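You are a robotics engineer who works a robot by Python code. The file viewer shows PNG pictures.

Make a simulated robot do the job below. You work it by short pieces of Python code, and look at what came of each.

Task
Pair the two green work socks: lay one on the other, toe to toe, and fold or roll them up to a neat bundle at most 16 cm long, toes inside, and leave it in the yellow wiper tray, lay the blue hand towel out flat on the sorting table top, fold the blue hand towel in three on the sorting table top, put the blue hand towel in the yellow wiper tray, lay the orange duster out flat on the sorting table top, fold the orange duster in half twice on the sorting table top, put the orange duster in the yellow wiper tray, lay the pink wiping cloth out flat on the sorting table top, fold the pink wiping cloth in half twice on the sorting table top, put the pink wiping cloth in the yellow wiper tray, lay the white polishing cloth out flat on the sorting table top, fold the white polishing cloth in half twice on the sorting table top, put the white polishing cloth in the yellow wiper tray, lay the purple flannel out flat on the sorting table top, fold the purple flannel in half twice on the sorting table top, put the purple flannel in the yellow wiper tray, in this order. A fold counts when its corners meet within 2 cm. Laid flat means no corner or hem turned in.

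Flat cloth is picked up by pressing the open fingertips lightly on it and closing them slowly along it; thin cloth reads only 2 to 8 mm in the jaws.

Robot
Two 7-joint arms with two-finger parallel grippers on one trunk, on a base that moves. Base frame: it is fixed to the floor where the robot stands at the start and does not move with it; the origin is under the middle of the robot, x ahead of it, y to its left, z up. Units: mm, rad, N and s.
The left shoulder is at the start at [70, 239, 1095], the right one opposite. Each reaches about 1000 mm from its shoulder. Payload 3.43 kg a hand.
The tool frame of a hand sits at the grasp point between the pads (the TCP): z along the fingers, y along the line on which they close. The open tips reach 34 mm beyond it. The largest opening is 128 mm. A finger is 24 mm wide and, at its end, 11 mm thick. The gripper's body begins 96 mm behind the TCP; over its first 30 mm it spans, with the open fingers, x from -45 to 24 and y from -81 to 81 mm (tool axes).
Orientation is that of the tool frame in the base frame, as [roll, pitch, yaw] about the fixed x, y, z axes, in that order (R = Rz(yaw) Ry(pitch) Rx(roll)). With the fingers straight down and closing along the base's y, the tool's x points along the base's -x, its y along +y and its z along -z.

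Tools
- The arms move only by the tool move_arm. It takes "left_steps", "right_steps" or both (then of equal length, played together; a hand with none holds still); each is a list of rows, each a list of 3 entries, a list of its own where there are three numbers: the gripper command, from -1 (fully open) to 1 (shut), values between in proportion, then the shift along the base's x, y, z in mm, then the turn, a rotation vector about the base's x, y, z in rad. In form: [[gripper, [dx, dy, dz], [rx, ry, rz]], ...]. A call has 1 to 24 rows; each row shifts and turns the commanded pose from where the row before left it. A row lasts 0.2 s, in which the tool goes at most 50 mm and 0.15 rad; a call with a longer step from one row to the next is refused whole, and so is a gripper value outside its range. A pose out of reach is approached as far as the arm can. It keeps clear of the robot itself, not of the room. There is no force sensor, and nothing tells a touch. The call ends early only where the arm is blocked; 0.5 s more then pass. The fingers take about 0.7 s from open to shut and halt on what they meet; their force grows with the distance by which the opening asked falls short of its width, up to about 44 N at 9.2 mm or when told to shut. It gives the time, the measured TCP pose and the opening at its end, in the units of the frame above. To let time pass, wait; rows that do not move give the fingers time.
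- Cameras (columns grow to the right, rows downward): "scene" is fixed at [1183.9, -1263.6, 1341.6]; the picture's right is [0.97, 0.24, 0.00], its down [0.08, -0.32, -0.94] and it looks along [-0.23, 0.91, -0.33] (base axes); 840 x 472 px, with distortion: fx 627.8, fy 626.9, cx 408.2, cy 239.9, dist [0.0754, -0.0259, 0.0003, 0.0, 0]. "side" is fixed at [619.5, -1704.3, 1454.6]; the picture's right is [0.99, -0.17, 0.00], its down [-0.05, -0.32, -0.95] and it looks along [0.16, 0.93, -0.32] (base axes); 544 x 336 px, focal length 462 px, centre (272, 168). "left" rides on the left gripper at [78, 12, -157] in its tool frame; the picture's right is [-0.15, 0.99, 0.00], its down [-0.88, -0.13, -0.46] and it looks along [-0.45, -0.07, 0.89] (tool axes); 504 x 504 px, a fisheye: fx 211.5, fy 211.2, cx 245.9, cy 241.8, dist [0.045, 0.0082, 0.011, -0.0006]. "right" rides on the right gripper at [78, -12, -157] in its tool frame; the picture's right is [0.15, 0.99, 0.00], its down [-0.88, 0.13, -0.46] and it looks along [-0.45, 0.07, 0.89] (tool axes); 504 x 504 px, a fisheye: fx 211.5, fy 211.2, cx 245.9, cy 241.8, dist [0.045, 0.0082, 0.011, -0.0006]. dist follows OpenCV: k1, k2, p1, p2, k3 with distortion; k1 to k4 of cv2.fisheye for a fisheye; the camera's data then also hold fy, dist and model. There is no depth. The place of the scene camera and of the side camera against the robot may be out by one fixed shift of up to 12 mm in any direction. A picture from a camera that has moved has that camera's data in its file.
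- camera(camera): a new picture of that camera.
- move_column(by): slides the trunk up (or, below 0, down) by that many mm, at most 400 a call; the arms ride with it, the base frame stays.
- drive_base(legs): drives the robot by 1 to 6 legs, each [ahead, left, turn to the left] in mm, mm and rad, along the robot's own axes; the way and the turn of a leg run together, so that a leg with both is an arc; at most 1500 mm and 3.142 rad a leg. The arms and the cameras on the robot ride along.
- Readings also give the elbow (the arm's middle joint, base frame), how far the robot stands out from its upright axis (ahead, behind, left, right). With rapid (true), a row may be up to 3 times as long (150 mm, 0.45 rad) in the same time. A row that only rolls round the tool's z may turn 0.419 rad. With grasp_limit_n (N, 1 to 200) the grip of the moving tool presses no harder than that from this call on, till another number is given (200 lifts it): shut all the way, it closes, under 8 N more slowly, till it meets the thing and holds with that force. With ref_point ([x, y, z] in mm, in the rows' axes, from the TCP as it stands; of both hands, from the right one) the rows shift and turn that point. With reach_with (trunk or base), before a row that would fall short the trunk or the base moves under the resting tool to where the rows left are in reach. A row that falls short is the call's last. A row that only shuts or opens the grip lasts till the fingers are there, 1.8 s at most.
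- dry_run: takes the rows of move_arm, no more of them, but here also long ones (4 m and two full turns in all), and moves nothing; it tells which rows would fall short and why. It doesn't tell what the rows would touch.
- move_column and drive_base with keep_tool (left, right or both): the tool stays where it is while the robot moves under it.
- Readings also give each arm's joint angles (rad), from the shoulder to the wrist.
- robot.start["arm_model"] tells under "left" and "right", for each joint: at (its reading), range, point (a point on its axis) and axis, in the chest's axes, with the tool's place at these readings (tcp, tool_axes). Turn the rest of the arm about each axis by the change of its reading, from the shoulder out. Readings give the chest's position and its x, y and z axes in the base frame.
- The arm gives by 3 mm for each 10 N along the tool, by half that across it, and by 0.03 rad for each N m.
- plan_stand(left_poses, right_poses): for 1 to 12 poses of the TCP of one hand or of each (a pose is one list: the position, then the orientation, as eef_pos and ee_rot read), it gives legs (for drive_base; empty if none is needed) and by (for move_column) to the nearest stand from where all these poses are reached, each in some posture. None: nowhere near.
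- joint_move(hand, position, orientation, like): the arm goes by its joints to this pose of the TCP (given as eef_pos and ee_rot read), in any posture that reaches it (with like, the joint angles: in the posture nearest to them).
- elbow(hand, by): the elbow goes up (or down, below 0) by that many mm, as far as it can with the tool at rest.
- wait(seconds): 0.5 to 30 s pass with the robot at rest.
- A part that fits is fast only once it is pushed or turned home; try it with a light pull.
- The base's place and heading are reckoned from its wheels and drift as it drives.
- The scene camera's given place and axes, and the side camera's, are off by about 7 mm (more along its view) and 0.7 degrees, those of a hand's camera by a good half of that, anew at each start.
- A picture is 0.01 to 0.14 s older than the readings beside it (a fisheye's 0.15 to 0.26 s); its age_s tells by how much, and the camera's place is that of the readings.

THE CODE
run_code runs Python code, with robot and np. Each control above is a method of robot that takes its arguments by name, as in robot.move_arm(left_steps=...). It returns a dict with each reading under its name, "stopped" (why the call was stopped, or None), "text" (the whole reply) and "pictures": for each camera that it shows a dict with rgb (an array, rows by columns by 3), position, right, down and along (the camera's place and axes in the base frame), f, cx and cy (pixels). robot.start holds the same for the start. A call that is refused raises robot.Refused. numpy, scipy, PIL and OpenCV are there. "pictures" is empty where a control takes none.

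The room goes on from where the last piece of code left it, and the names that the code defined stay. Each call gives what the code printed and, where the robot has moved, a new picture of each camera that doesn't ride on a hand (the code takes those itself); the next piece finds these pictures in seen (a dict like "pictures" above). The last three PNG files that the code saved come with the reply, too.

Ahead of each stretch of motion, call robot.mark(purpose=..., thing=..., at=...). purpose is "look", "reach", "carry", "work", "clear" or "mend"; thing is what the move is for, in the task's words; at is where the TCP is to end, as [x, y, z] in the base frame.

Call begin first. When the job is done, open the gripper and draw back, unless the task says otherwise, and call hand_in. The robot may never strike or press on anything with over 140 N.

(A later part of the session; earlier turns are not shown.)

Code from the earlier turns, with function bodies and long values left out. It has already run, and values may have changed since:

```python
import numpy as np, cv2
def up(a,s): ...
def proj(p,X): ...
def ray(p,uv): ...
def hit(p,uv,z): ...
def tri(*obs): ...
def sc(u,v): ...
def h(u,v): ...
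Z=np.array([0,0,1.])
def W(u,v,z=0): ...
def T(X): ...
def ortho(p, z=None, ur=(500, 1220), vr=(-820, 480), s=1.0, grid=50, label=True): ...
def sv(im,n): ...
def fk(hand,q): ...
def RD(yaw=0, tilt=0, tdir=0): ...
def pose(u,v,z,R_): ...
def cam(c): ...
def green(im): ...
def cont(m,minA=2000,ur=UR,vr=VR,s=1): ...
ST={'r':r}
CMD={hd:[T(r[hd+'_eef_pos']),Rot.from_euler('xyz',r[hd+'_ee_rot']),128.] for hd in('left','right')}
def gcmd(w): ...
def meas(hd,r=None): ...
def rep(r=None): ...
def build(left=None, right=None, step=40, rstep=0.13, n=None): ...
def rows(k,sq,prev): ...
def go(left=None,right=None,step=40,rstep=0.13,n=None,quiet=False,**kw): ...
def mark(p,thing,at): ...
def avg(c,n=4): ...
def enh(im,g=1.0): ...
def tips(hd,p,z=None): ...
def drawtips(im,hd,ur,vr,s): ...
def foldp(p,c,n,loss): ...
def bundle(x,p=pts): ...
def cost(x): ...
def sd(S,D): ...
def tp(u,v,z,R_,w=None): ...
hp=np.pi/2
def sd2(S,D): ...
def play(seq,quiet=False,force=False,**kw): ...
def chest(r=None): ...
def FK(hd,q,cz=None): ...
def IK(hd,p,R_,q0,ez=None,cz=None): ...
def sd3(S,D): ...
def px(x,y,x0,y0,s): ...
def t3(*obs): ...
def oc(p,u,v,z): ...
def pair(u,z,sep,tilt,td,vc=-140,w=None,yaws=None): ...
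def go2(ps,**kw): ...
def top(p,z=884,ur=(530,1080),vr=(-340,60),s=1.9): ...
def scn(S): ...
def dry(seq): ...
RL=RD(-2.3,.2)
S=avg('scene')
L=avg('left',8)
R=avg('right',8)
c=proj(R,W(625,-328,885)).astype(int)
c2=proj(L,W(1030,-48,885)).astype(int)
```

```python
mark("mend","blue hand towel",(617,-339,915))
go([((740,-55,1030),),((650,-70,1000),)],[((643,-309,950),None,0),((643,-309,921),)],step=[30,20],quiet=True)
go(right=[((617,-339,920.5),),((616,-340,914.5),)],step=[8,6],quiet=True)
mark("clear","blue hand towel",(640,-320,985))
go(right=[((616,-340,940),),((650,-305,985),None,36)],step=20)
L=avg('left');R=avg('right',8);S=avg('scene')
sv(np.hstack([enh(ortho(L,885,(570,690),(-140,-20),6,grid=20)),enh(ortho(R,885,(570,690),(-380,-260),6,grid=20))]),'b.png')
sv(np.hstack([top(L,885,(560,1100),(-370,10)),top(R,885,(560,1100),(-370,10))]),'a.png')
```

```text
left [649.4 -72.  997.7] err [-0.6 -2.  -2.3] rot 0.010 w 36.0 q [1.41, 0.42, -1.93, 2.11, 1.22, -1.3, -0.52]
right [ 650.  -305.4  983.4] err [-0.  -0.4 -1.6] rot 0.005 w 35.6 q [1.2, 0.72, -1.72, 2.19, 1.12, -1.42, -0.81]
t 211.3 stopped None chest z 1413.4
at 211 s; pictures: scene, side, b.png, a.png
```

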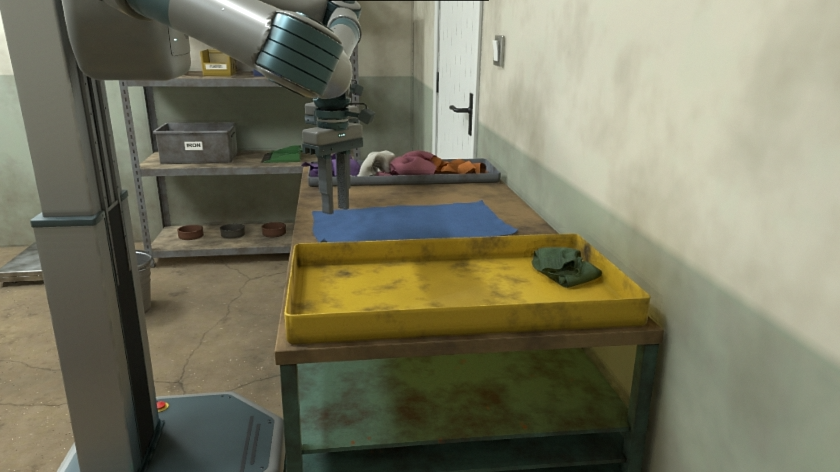

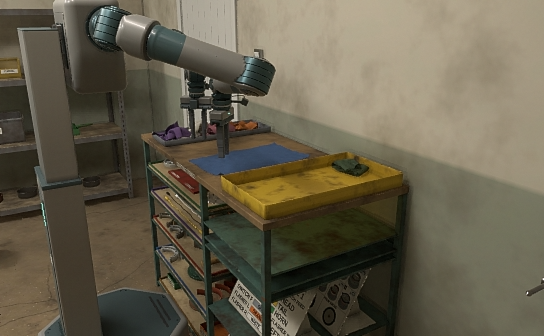

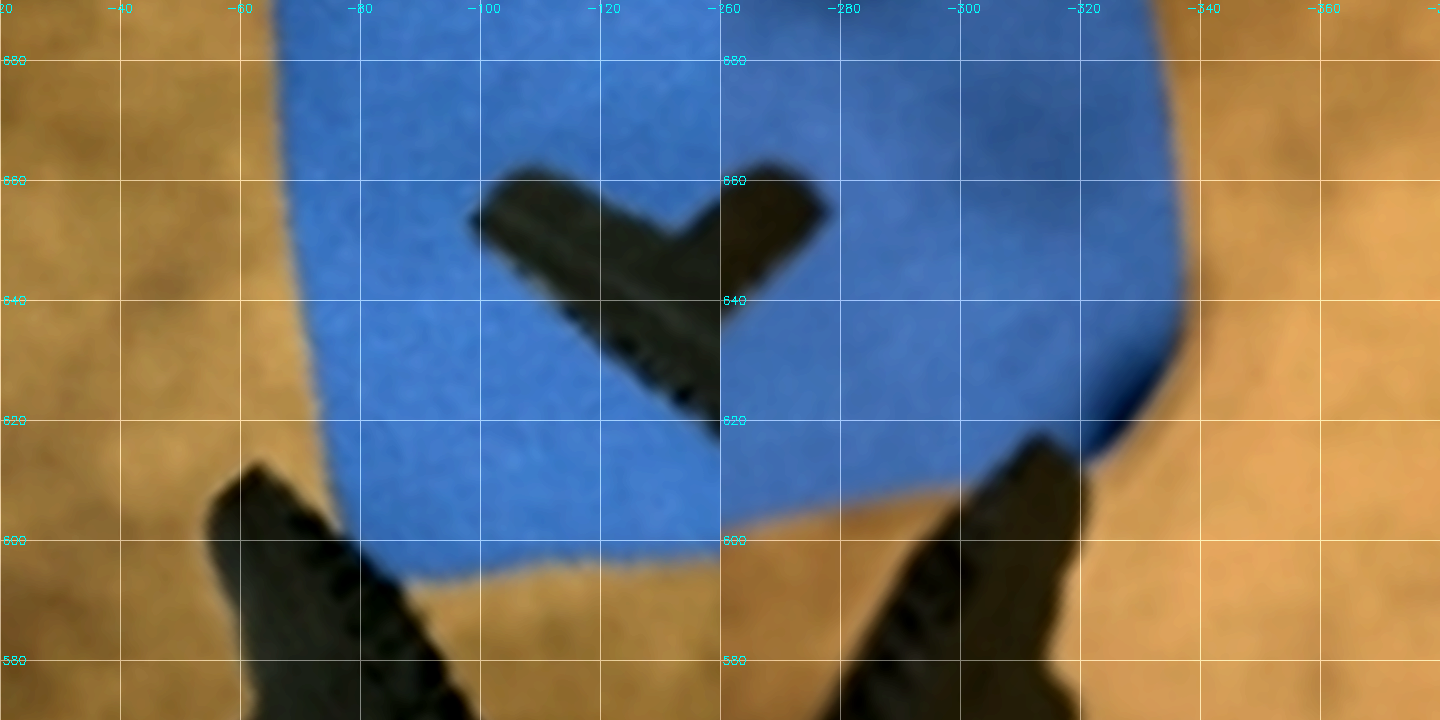

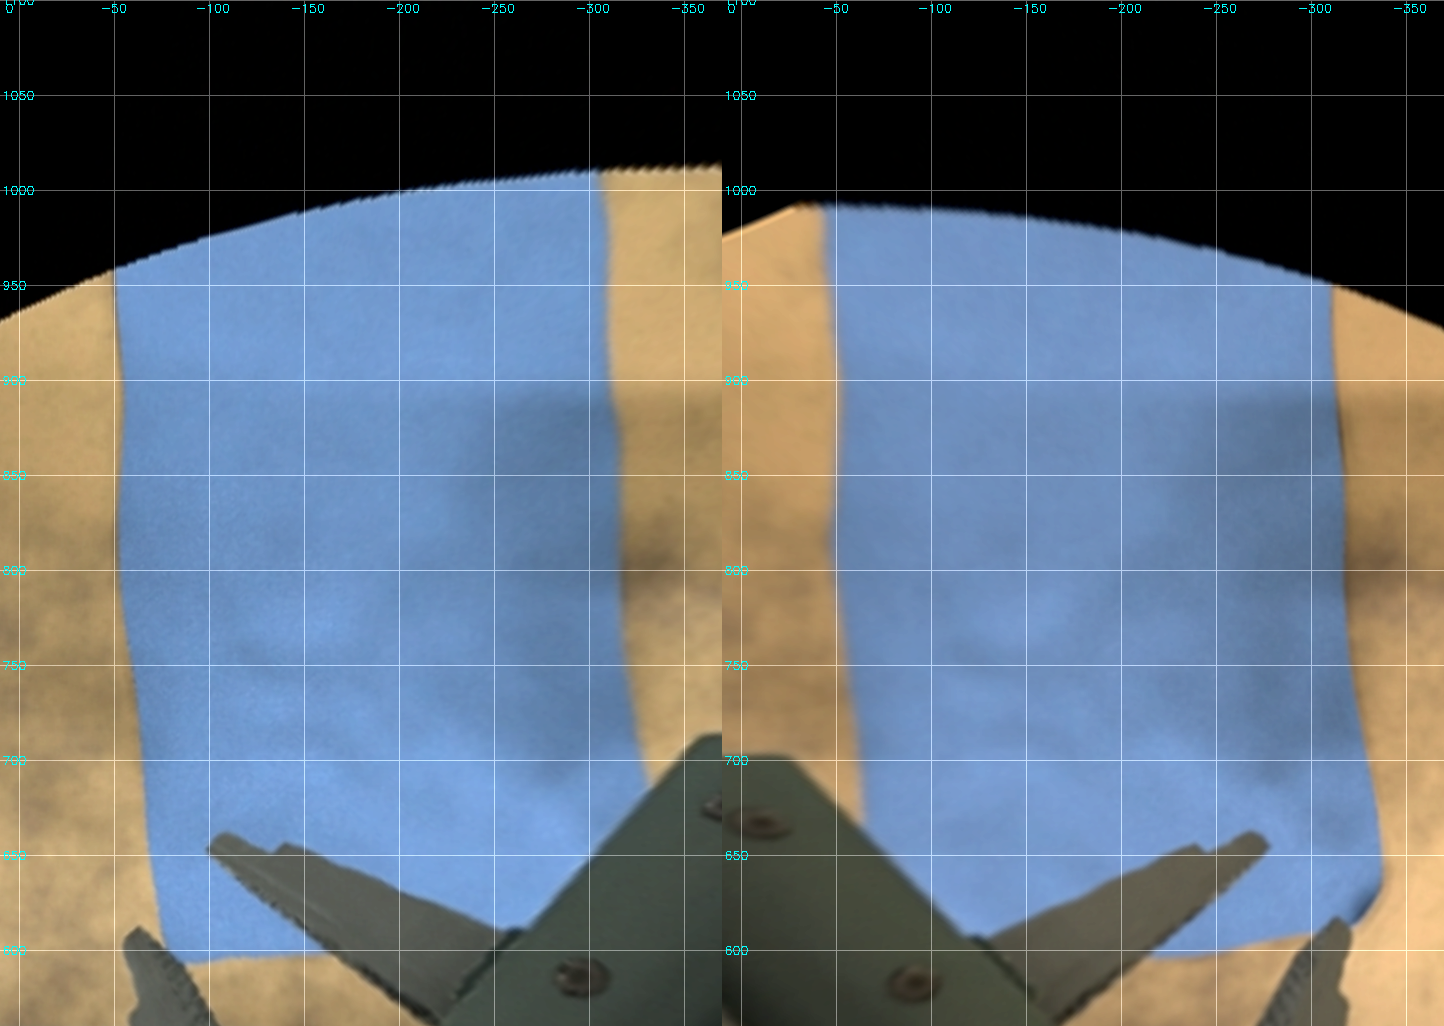

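```python
mark("mend","blue hand towel",(620,-336,914))
go(right=[((642,-310,945),None,0),((641,-312,921),),((620,-336,920.5),),((620,-336,913.5),)],step=[25,15,9,7])
R=cam('right'); a=enh(ortho(R,885,(570,690),(-380,-260),6,grid=20))
r=robot.wait(seconds=3); ST['r']=r
mark("clear","blue hand towel",(640,-312,975))
go(right=[((620,-336,940),),((650,-300,975),None,44)],step=20)
R=avg('right',6)
sv(np.hstack([a,enh(ortho(R,885,(570,690),(-380,-260),6,grid=20))]),'b.png')
S=avg('scene');D=avg('side'); sv(sd2(S,D),'a.png')
```

```text
left [648.9 -72.3 998. ] err [-1.1 -2.3 -2. ] rot 0.009 w 36.0 q [1.41, 0.42, -1.93, 2.11, 1.22, -1.3, -0.53]
right [ 619.7 -337.3  915.5] err [-0.3 -1.3  2. ] rot 0.006 w 0.0 q [1.08, 0.78, -1.79, 2.16, 0.95, -1.32, -0.84]
t 213.5 stopped None chest z 1415.0
left [649.3 -72.  997.8] err [-0.7 -2.  -2.2] rot 0.008 w 36.0 q [1.41, 0.42, -1.93, 2.11, 1.21, -1.3, -0.52]
right [ 649.8 -301.9  974.2] err [-0.2 -1.9 -0.8] rot 0.004 w 44.0 q [1.18, 0.7, -1.72, 2.17, 1.09, -1.42, -0.81]
t 217.9 stopped None chest z 1414.9
at 218 s; pictures: scene, side, b.png, a.png
```

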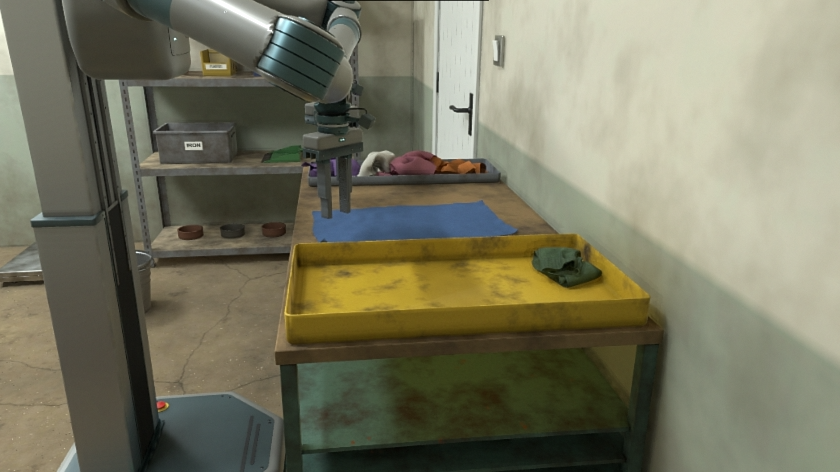

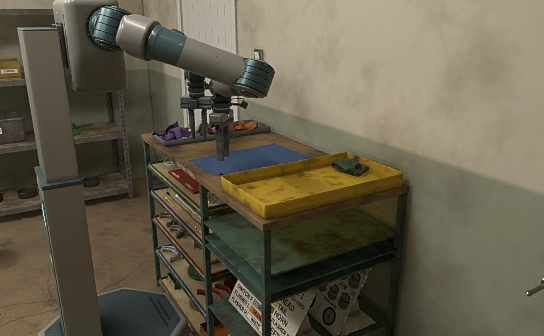

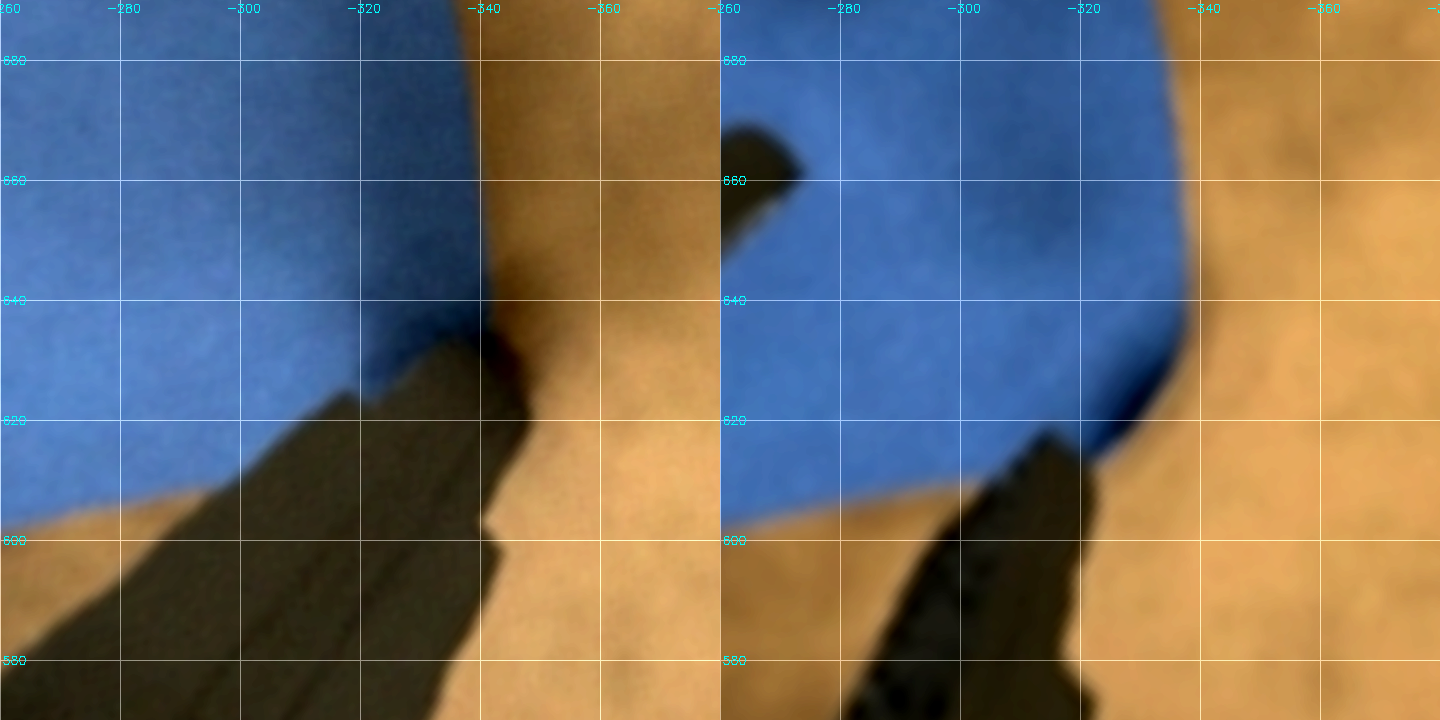

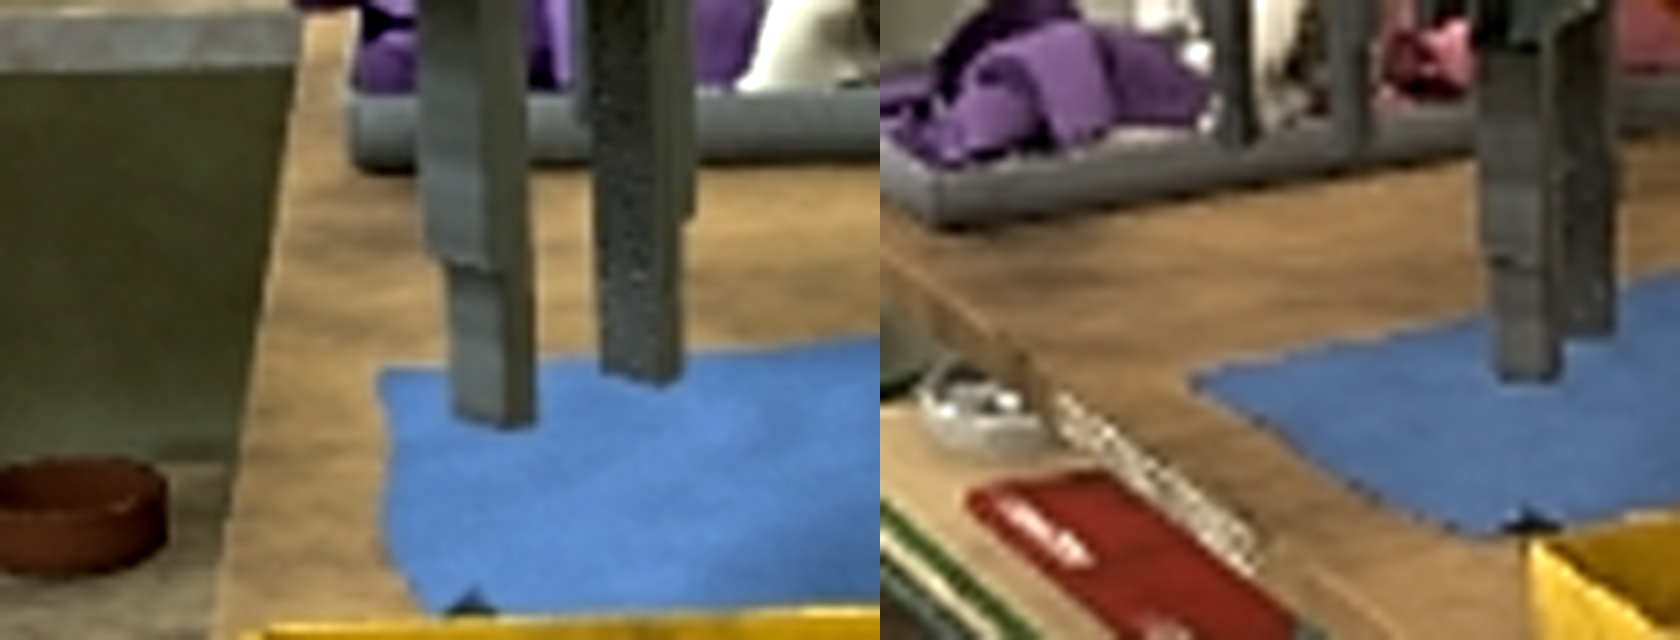

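```python
b=np.array([.65,.76]); hg=np.array([624.5,-331.5]); td=np.arctan2(b[1],b[0]); yw=td-hp+np.pi
def P2(c,z,R_,w=None): return tp(c[0],c[1],z,R_,w)
mark("mend","blue hand towel",(hg[0],hg[1],918))
go(right=[P2(hg,912,RD(yw),20),P2(hg,884,RD(yw)),(None,None,0)],step=[25,10,10],n=[0,0,3])
R=cam('right'); a=enh(up(R['rgb'][160:280,185:325],5))
go(right=[P2(hg+b*14,912,RD(yw,.3,td)),P2(hg+b*48,936,RD(yw,.9,td))],step=12)
R=cam('right');S=cam('scene');D=cam('side'); sv(sd2(S,D),'a.png'); sv(np.hstack([a,enh(up(R['rgb'][160:280,185:325],5))]),'b.png')
```

```text
left [649.1 -72.4 997.8] err [-0.9 -2.4 -2.2] rot 0.009 w 36.0 q [1.41, 0.42, -1.93, 2.11, 1.22, -1.3, -0.53]
right [ 624.7 -331.9  917.5] err [ 0.2 -0.4 -0.5] rot 0.003 w 1.8 q [1.09, 0.76, -1.79, 2.15, 0.96, -1.32, -0.93]
t 220.7 stopped None chest z 1414.4
left [648.9 -72.9 996.8] err [-1.1 -2.9 -3.2] rot 0.009 w 36.0 q [1.41, 0.42, -1.93, 2.11, 1.22, -1.3, -0.53]
right [ 638.3 -315.8  956.5] err [-0.1 -0.6 -0.6] rot 0.002 w 1.8 q [0.61, 1.12, -1.52, 2.26, -0.04, -0.51, -0.63]
t 222.9 stopped None chest z 1414.4
at 223 s; pictures: scene, side, a.png, b.png
```

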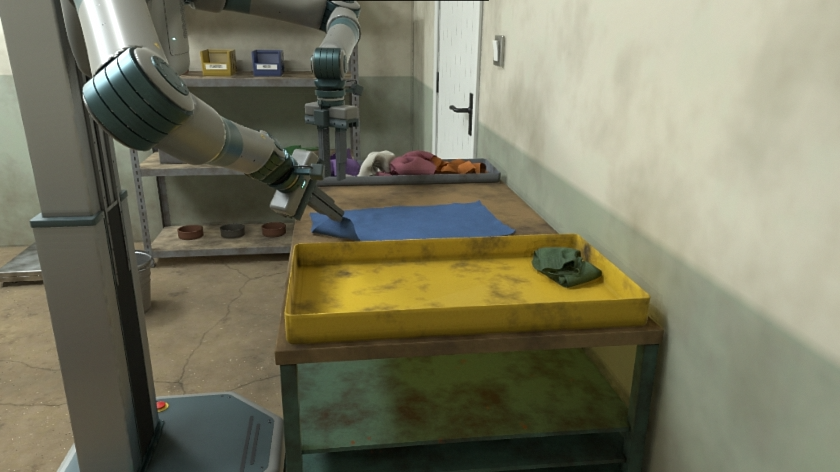

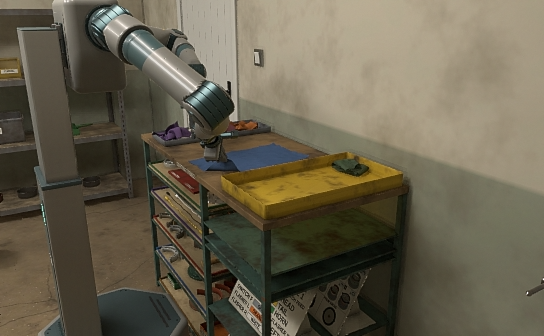

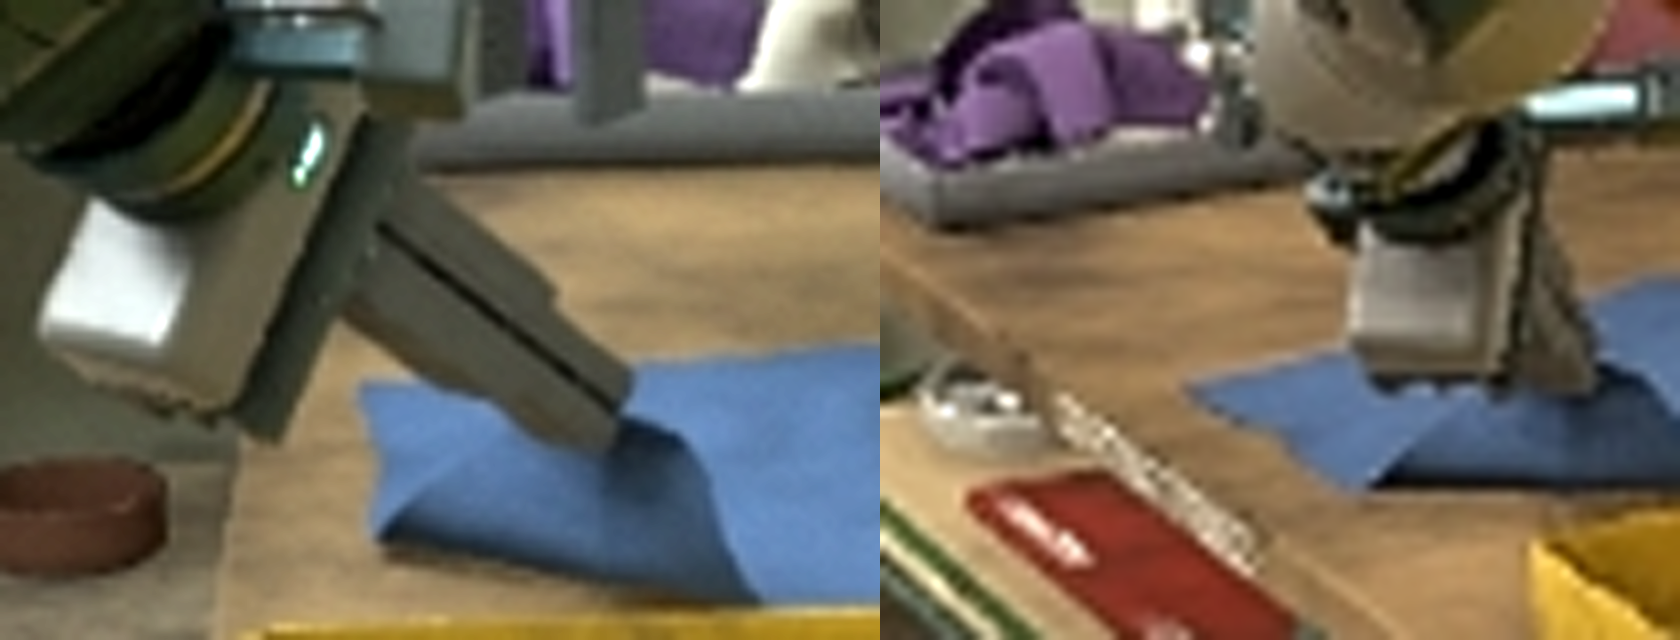

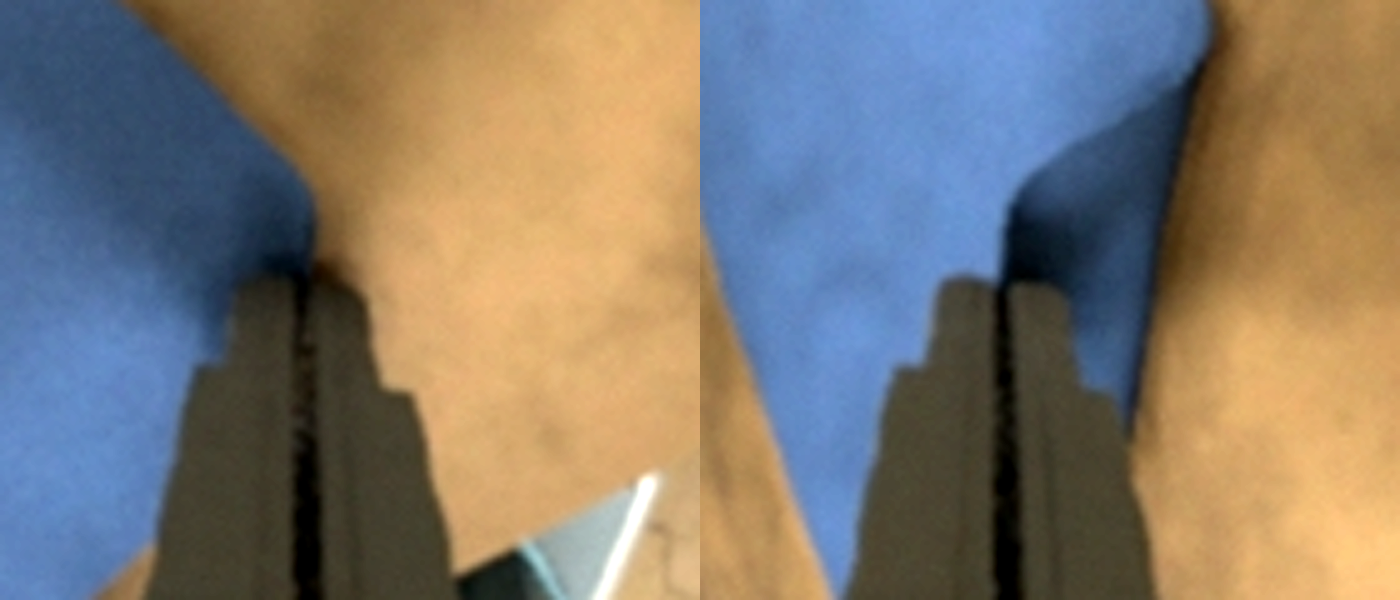

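```python
mark("clear","blue hand towel",(630,-320,975))
go(right=[P2(hg+b*14,914,RD(yw,.7,td)),P2(hg-b*2,891,RD(yw,.6,td)),P2(hg-b*2,896,RD(yw,.6,td),16),P2(hg-b*22,905,RD(yw,.5,td)),P2(hg+b*20,945,RD(yw),36)],step=[14,12,10,10,20],n=[0,0,2,0,0])
R=avg('right',6);L=avg('left')
sv(np.hstack([enh(ortho(L,885,(570,690),(-140,-20),6,grid=20)),enh(ortho(R,885,(570,690),(-380,-260),6,grid=20))]),'b.png')
S=avg('scene');D=avg('side'); sv(scn(S),'a.png')
sv(np.hstack([top(L,885,(560,1100),(-370,10)),top(R,885,(560,1100),(-370,10))]),'c.png')
```

```text
left [649.6 -72.2 996.9] err [-0.4 -2.2 -3.1] rot 0.009 w 36.0 q [1.41, 0.42, -1.93, 2.11, 1.22, -1.3, -0.53]
right [ 637.8 -317.7  979.1] err [ 0.3 -1.4  0.1] rot 0.005 w 36.2 q [1.22, 0.74, -1.76, 2.22, 1.09, -1.4, -0.89]
t 226.5 stopped None chest z 1413.6
at 227 s; pictures: scene, side, b.png, a.png, c.png
```

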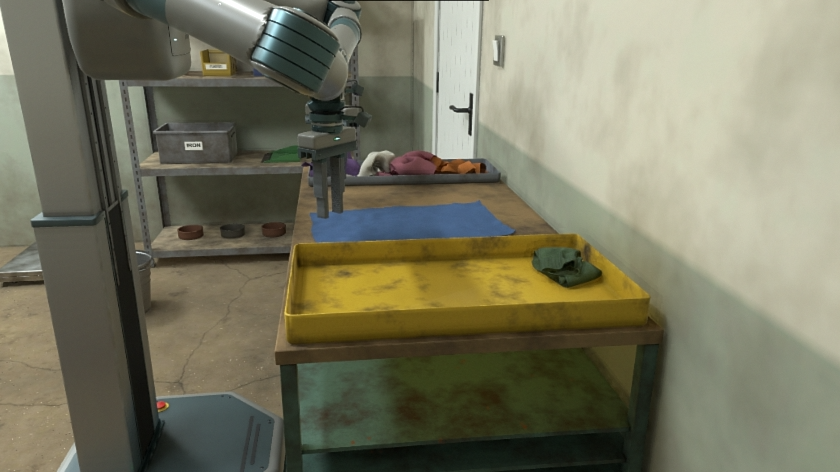

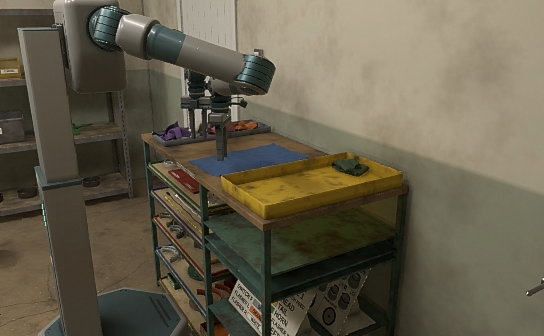

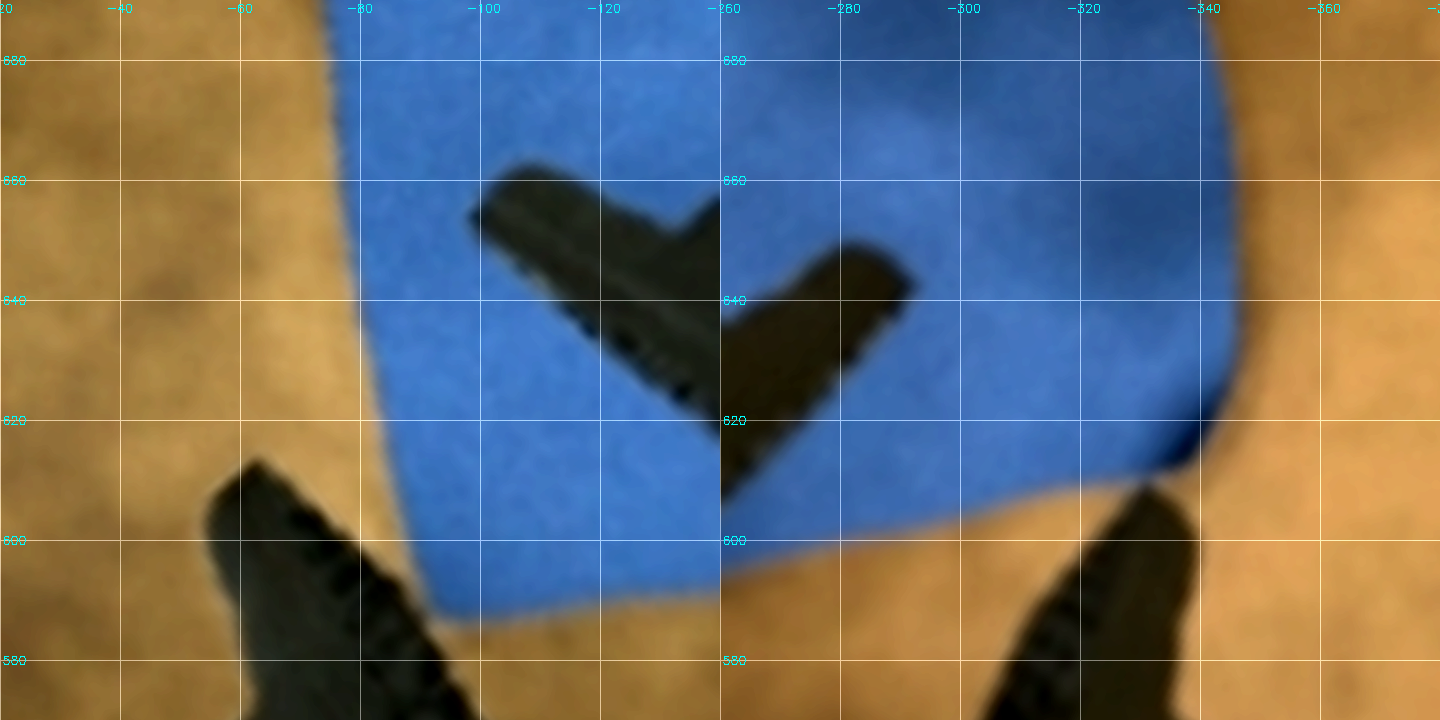

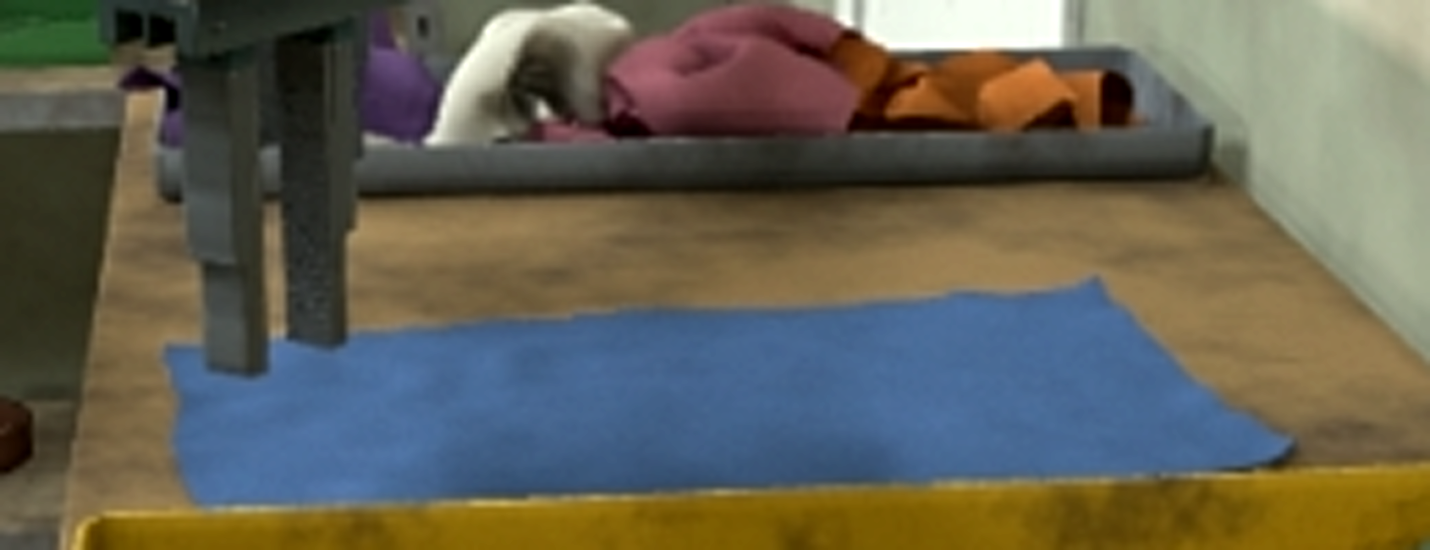

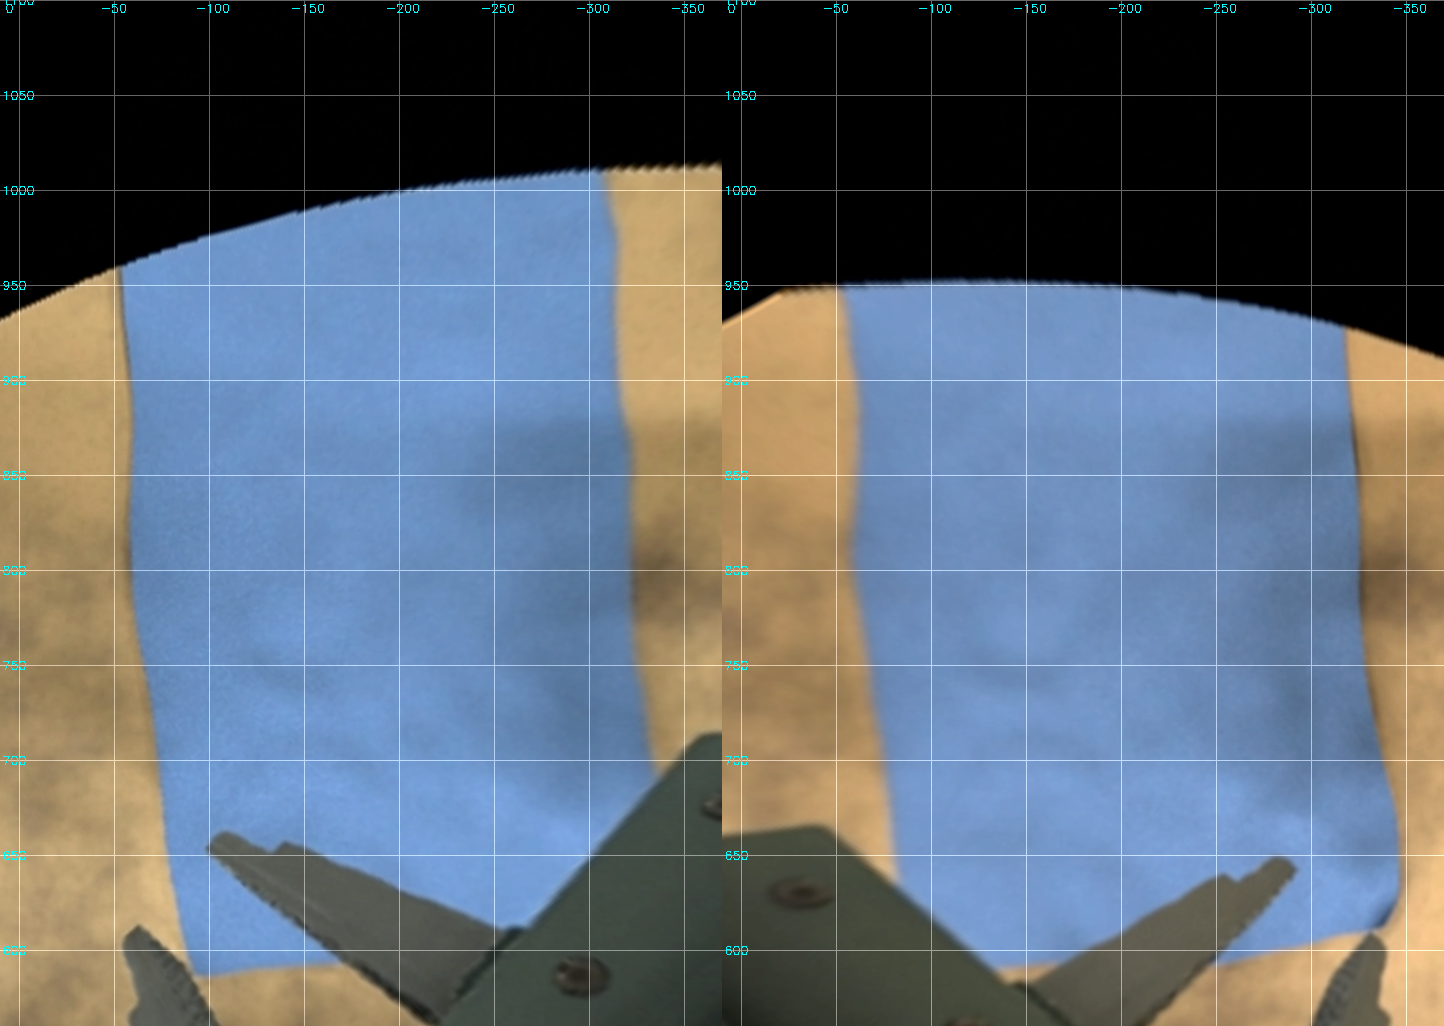

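```python
def unit(x): x=np.array(x,float); return x/np.linalg.norm(x)
def yawfor(hd,b,near=None):
    y=np.arctan2(b[1],b[0])-hp
    if near is None: near=curyaw(hd)
    return y+np.pi*np.round((near-y)/np.pi)
def curyaw(hd):
    x=T(CMD[hd][1].apply([1,0,0])); y=np.arctan2(-x[1],-x[0]); mid=-1.0 if hd=='left' else 1.0
    return y+2*np.pi*np.round((mid-y)/(2*np.pi))
def off(hd): return (CMD[hd][0]-meas(hd)[0])
def crop(p,s=5): return enh(up(p['rgb'][160:280,185:325],s))
def scoop(spec,zp=913.5,gap=4,hover=940,nclose=6):
    # spec: hand -> (corner, inward direction, span); the outer finger sweeps, the inner one stays
    w1={};w2={}
    for hd,(c,b,span) in spec.items():
        b=unit(b); c=np.array(c,float)+off(hd)[:2]; R_=RD(yawfor(hd,b)); z=zp+off(hd)[2]*.5
        c0=c+b*(span-gap)/2; c1=c+b*(span-1)
        w1[hd]=[((c0[0],c0[1],hover),R_,span+gap),((c0[0],c0[1],z),)]; w2[hd]=[((c1[0],c1[1],z),None,0)]
    go(**w1,step=[30,10],quiet=True); a=np.hstack([crop(cam(h_)) for h_ in spec])
    go(**w2,n=[nclose]); sv(np.vstack([a,np.hstack([crop(cam(h_)) for h_ in spec])]),'a.png')
mark("reach","blue hand towel",(607,-107,914))
scoop({'left':((587,-92),(.79,-.61),27),'right':((612.5,-351),(.62,.78),27)})
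```

```text
left [ 606.3 -107.4  915.1] err [-1.7 -1.8  0.1] rot 0.006 w 1.5 q [1.24, 0.31, -2.0, 2.04, 1.03, -1.28, -0.35]
right [ 628.  -330.3  916. ] err [-0.4 -1.1  2.5] rot 0.003 w 1.7 q [1.11, 0.75, -1.82, 2.13, 0.97, -1.3, -0.96]
t 230.0 stopped None chest z 1413.7
at 230 s; pictures: scene, side, a.png
```

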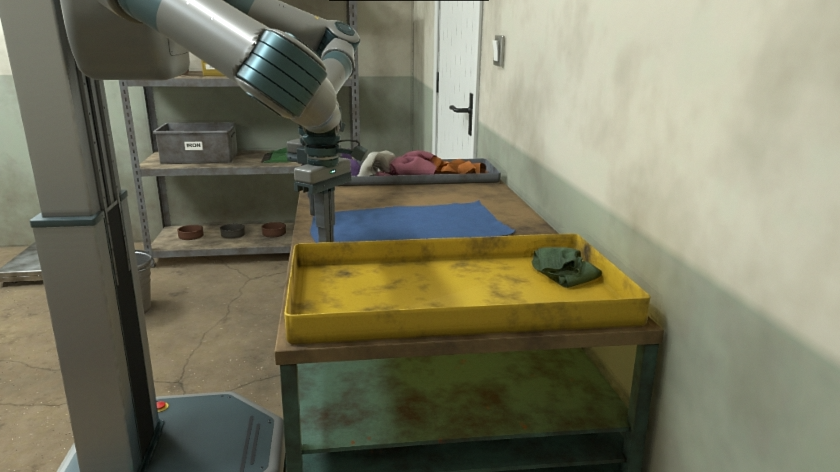

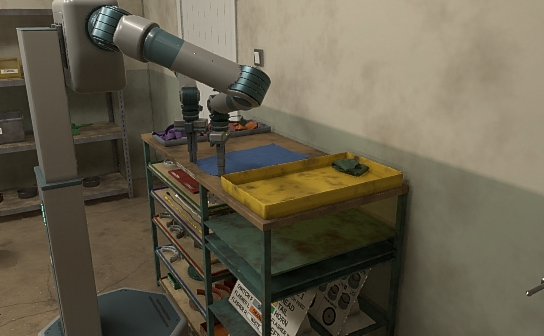

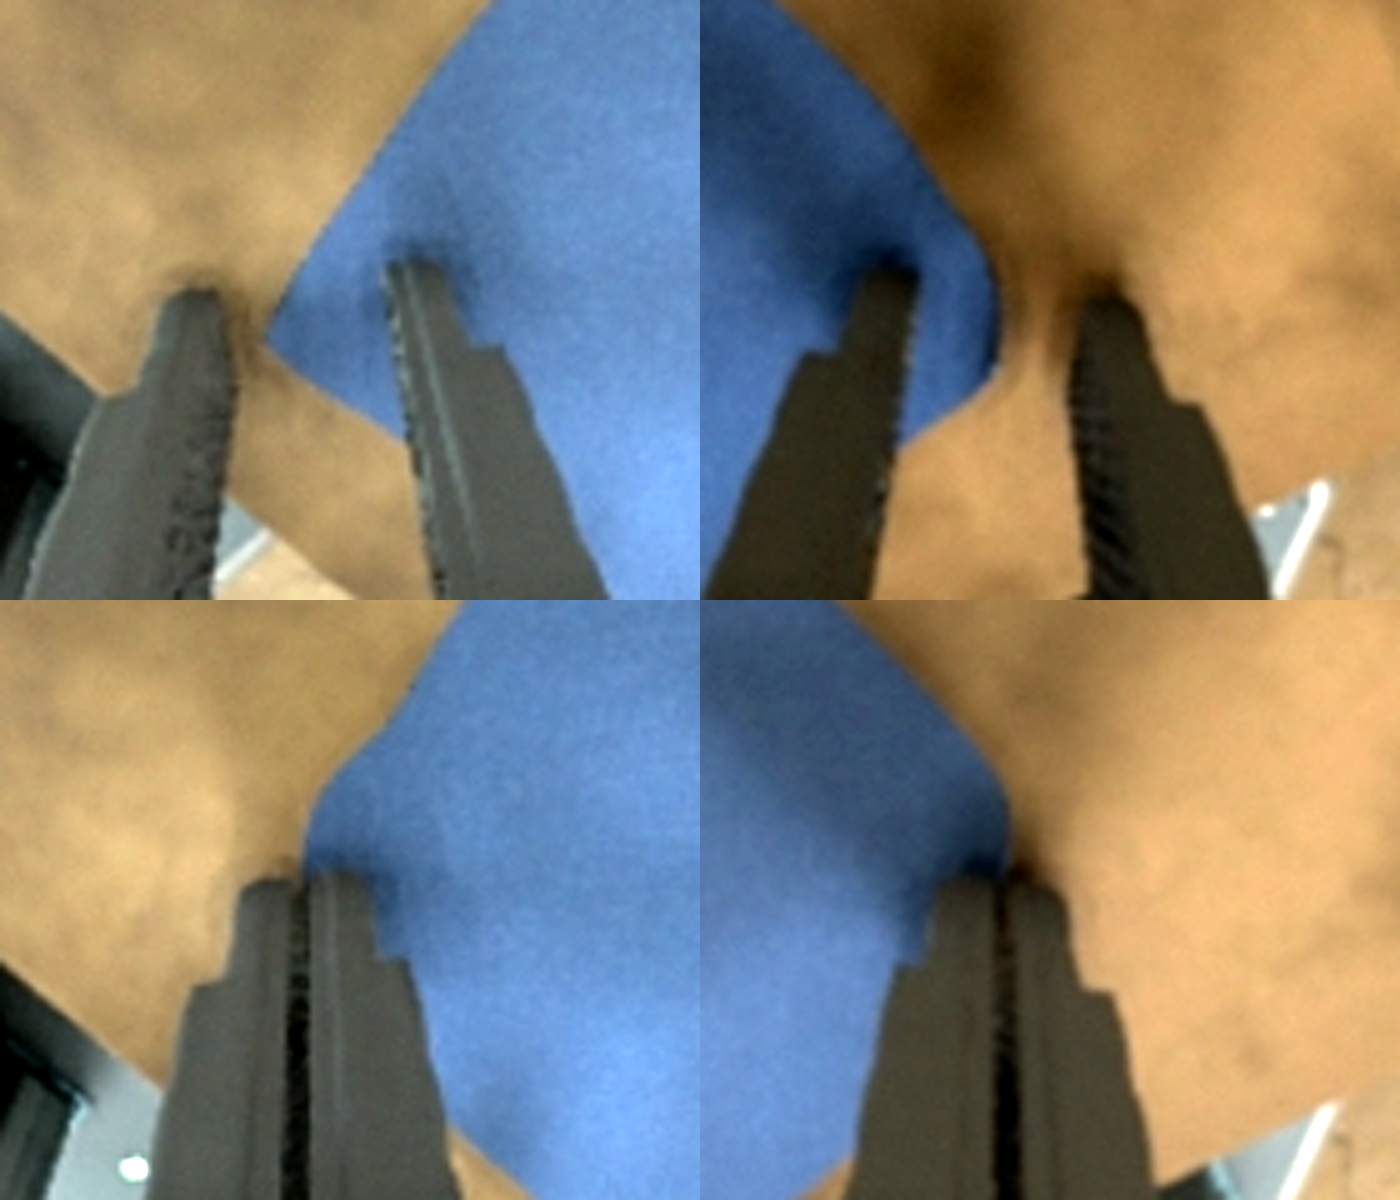

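```python
def tipnow(hd): return CMD[hd][0]+34*T(CMD[hd][1].apply([0,0,1]))
def arc(spec,h,zend,tilt=.5,fr=(.06,.25,.5,.75,.93,1.0),step=20,play_=True):
    # spec: hand -> (end tip uv, end yaw, lean direction); low arc from the present tips
    wp={}
    for hd,(e,y1,td) in spec.items():
        s=tipnow(hd); y0=curyaw(hd); e=np.array(e,float)+off(hd)[:2]; wp[hd]=[]
        for f in fr:
            c=s[:2]+(e-s[:2])*f; z=s[2]+(zend-s[2])*f+h*(4*f*(1-f))**.75
            g=np.clip((f-.1)/.8,0,1)
            wp[hd].append(tp(c[0],c[1],z,RD(y0+(y1-y0)*g,tilt*np.clip((f-.3)/.65,0,1),td)))
    sq=build(**wp,step=step,rstep=.145)
    return play(sq) if play_ else sq
mark("work","blue hand towel",(872,-68,926))
specF={'left':((860,-79),-.785+.05,-2.356+.05),'right':((879,-302),.785+.05,2.356+.05)}
arc(specF,85,897,tilt=.5)
L=avg('left');S=avg('scene');R=avg('right')
sv(np.hstack([top(L,887,(680,1080),(-370,10)),top(R,887,(680,1080),(-370,10))]),'a.png'); sv(scn(S),'b.png')
```

```text
left [872.5 -67.4 925.7] err [-0.1 -2.3 -1.1] rot 0.009 w 1.5 q [1.17, 0.26, -1.56, 0.85, 1.85, -1.34, -0.25]
right [ 892.  -311.2  925.8] err [ 0.5  0.6 -1. ] rot 0.005 w 1.7 q [1.15, 0.31, -1.44, 0.68, 1.75, -1.5, -0.54]
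t 235.5 stopped None chest z 1414.5
at 236 s; pictures: scene, side, a.png, b.png
```

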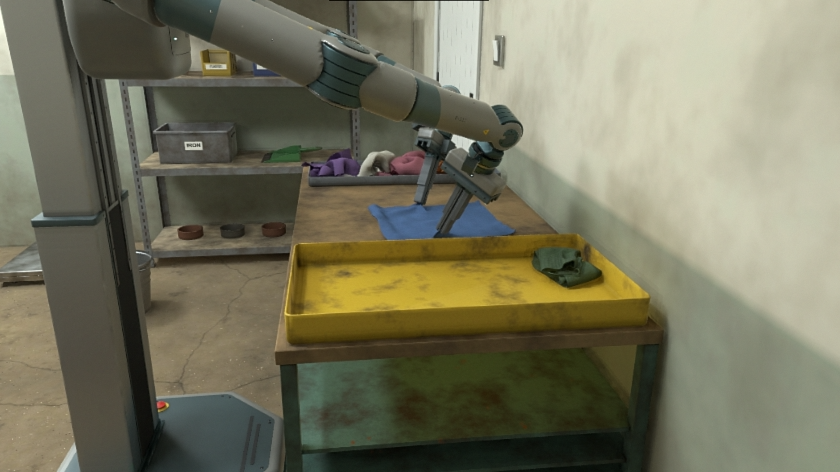

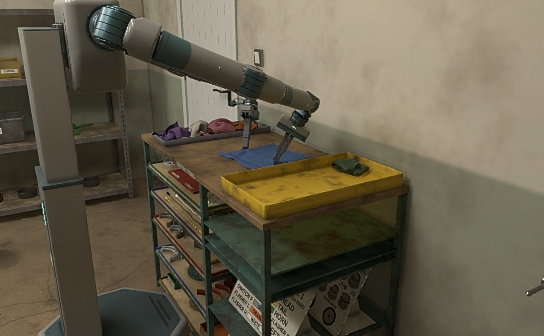

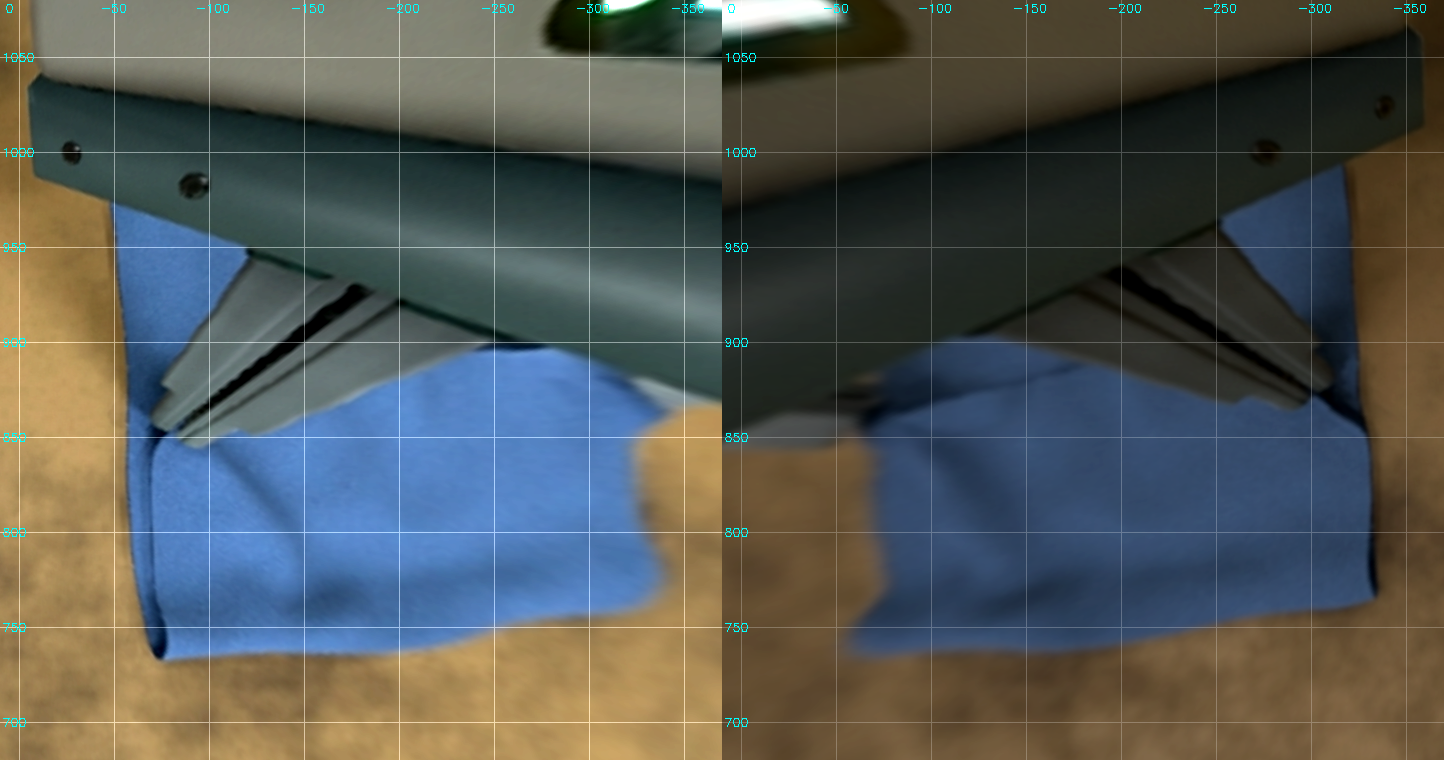

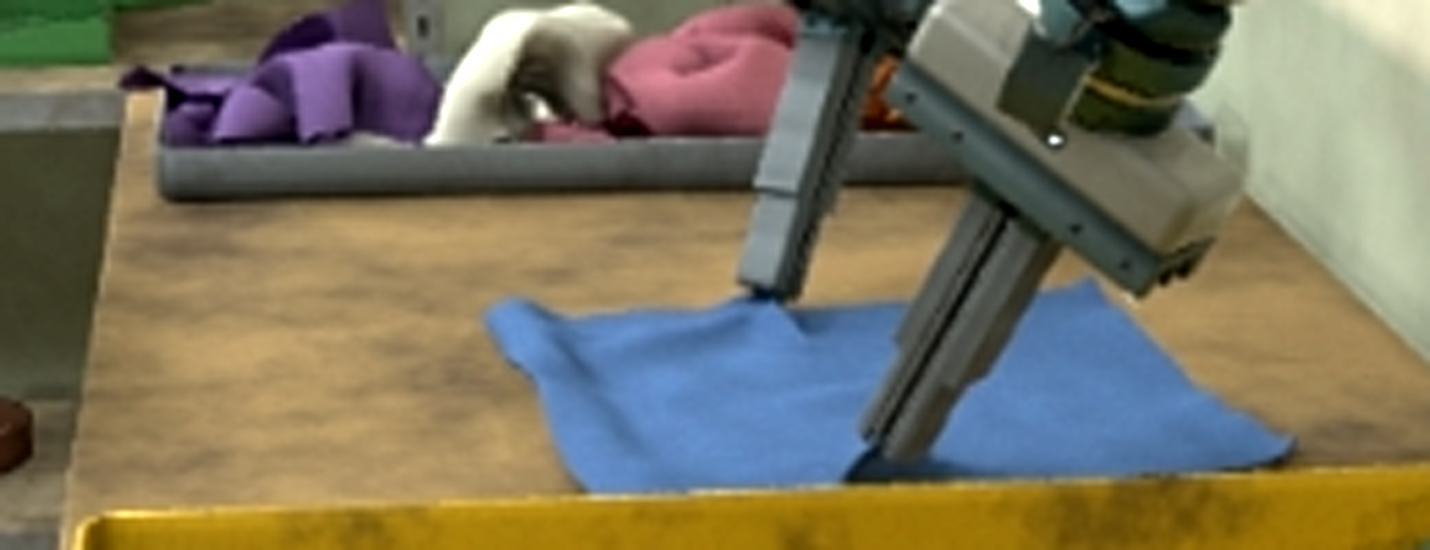

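```python
def nudge(**d):
    return go(**{hd:[(CMD[hd][0]+np.array(x,float),)] for hd,x in d.items()},step=6,quiet=True)
def letgo(hands,w=18,out=24,rise=35):
    # open with the lower finger staying put, slide it out from under the tip, then lift
    wp={}
    for hd in hands:
        p,R_,_=CMD[hd]; f=T(R_.apply([0,0,1])); y=T(R_.apply([0,1,0])); y=y if y[2]>0 else -y
        o=-unit(np.r_[f[:2],0]); p1=p+y*w/2*.8; p2=p1+o*out+Z*3
        wp[hd]=[(p1,None,w),(p2,),(p2+Z*rise+o*6,)]
    go(**wp,step=[10,12,20],n=[2,0,0],quiet=True)
nudge(left=(2,8,-2),right=(0,5,-2))
mark("clear","blue hand towel",(930,-60,1010))
letgo(['left','right'])
mark("reach","blue hand towel",(1010,-60,950))
go([tp(975,-60,975,RD(-.74,.15),31)],[tp(990,-300,975,RD(.84,.15),31)],step=30)
L=avg('left');S=avg('scene');R=avg('right')
sv(np.hstack([top(L,886,(700,1090),(-370,10),2.2),top(R,886,(700,1090),(-370,10),2.2)]),'a.png'); sv(scn(S),'b.png')
```

```text
left [ 967.8  -62.3 1006.8] err [-2.2 -2.3 -1.8] rot 0.010 w 31.0 q [1.41, 0.23, -1.77, 1.09, 1.41, -1.2, 0.19]
right [ 985.  -301.  1008.9] err [ 0.1 -1.   0.3] rot 0.004 w 30.8 q [1.35, 0.37, -1.63, 1.1, 1.34, -1.24, -0.06]
t 242.2 stopped None chest z 1415.6
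at 242 s; pictures: scene, side, a.png, b.png
```

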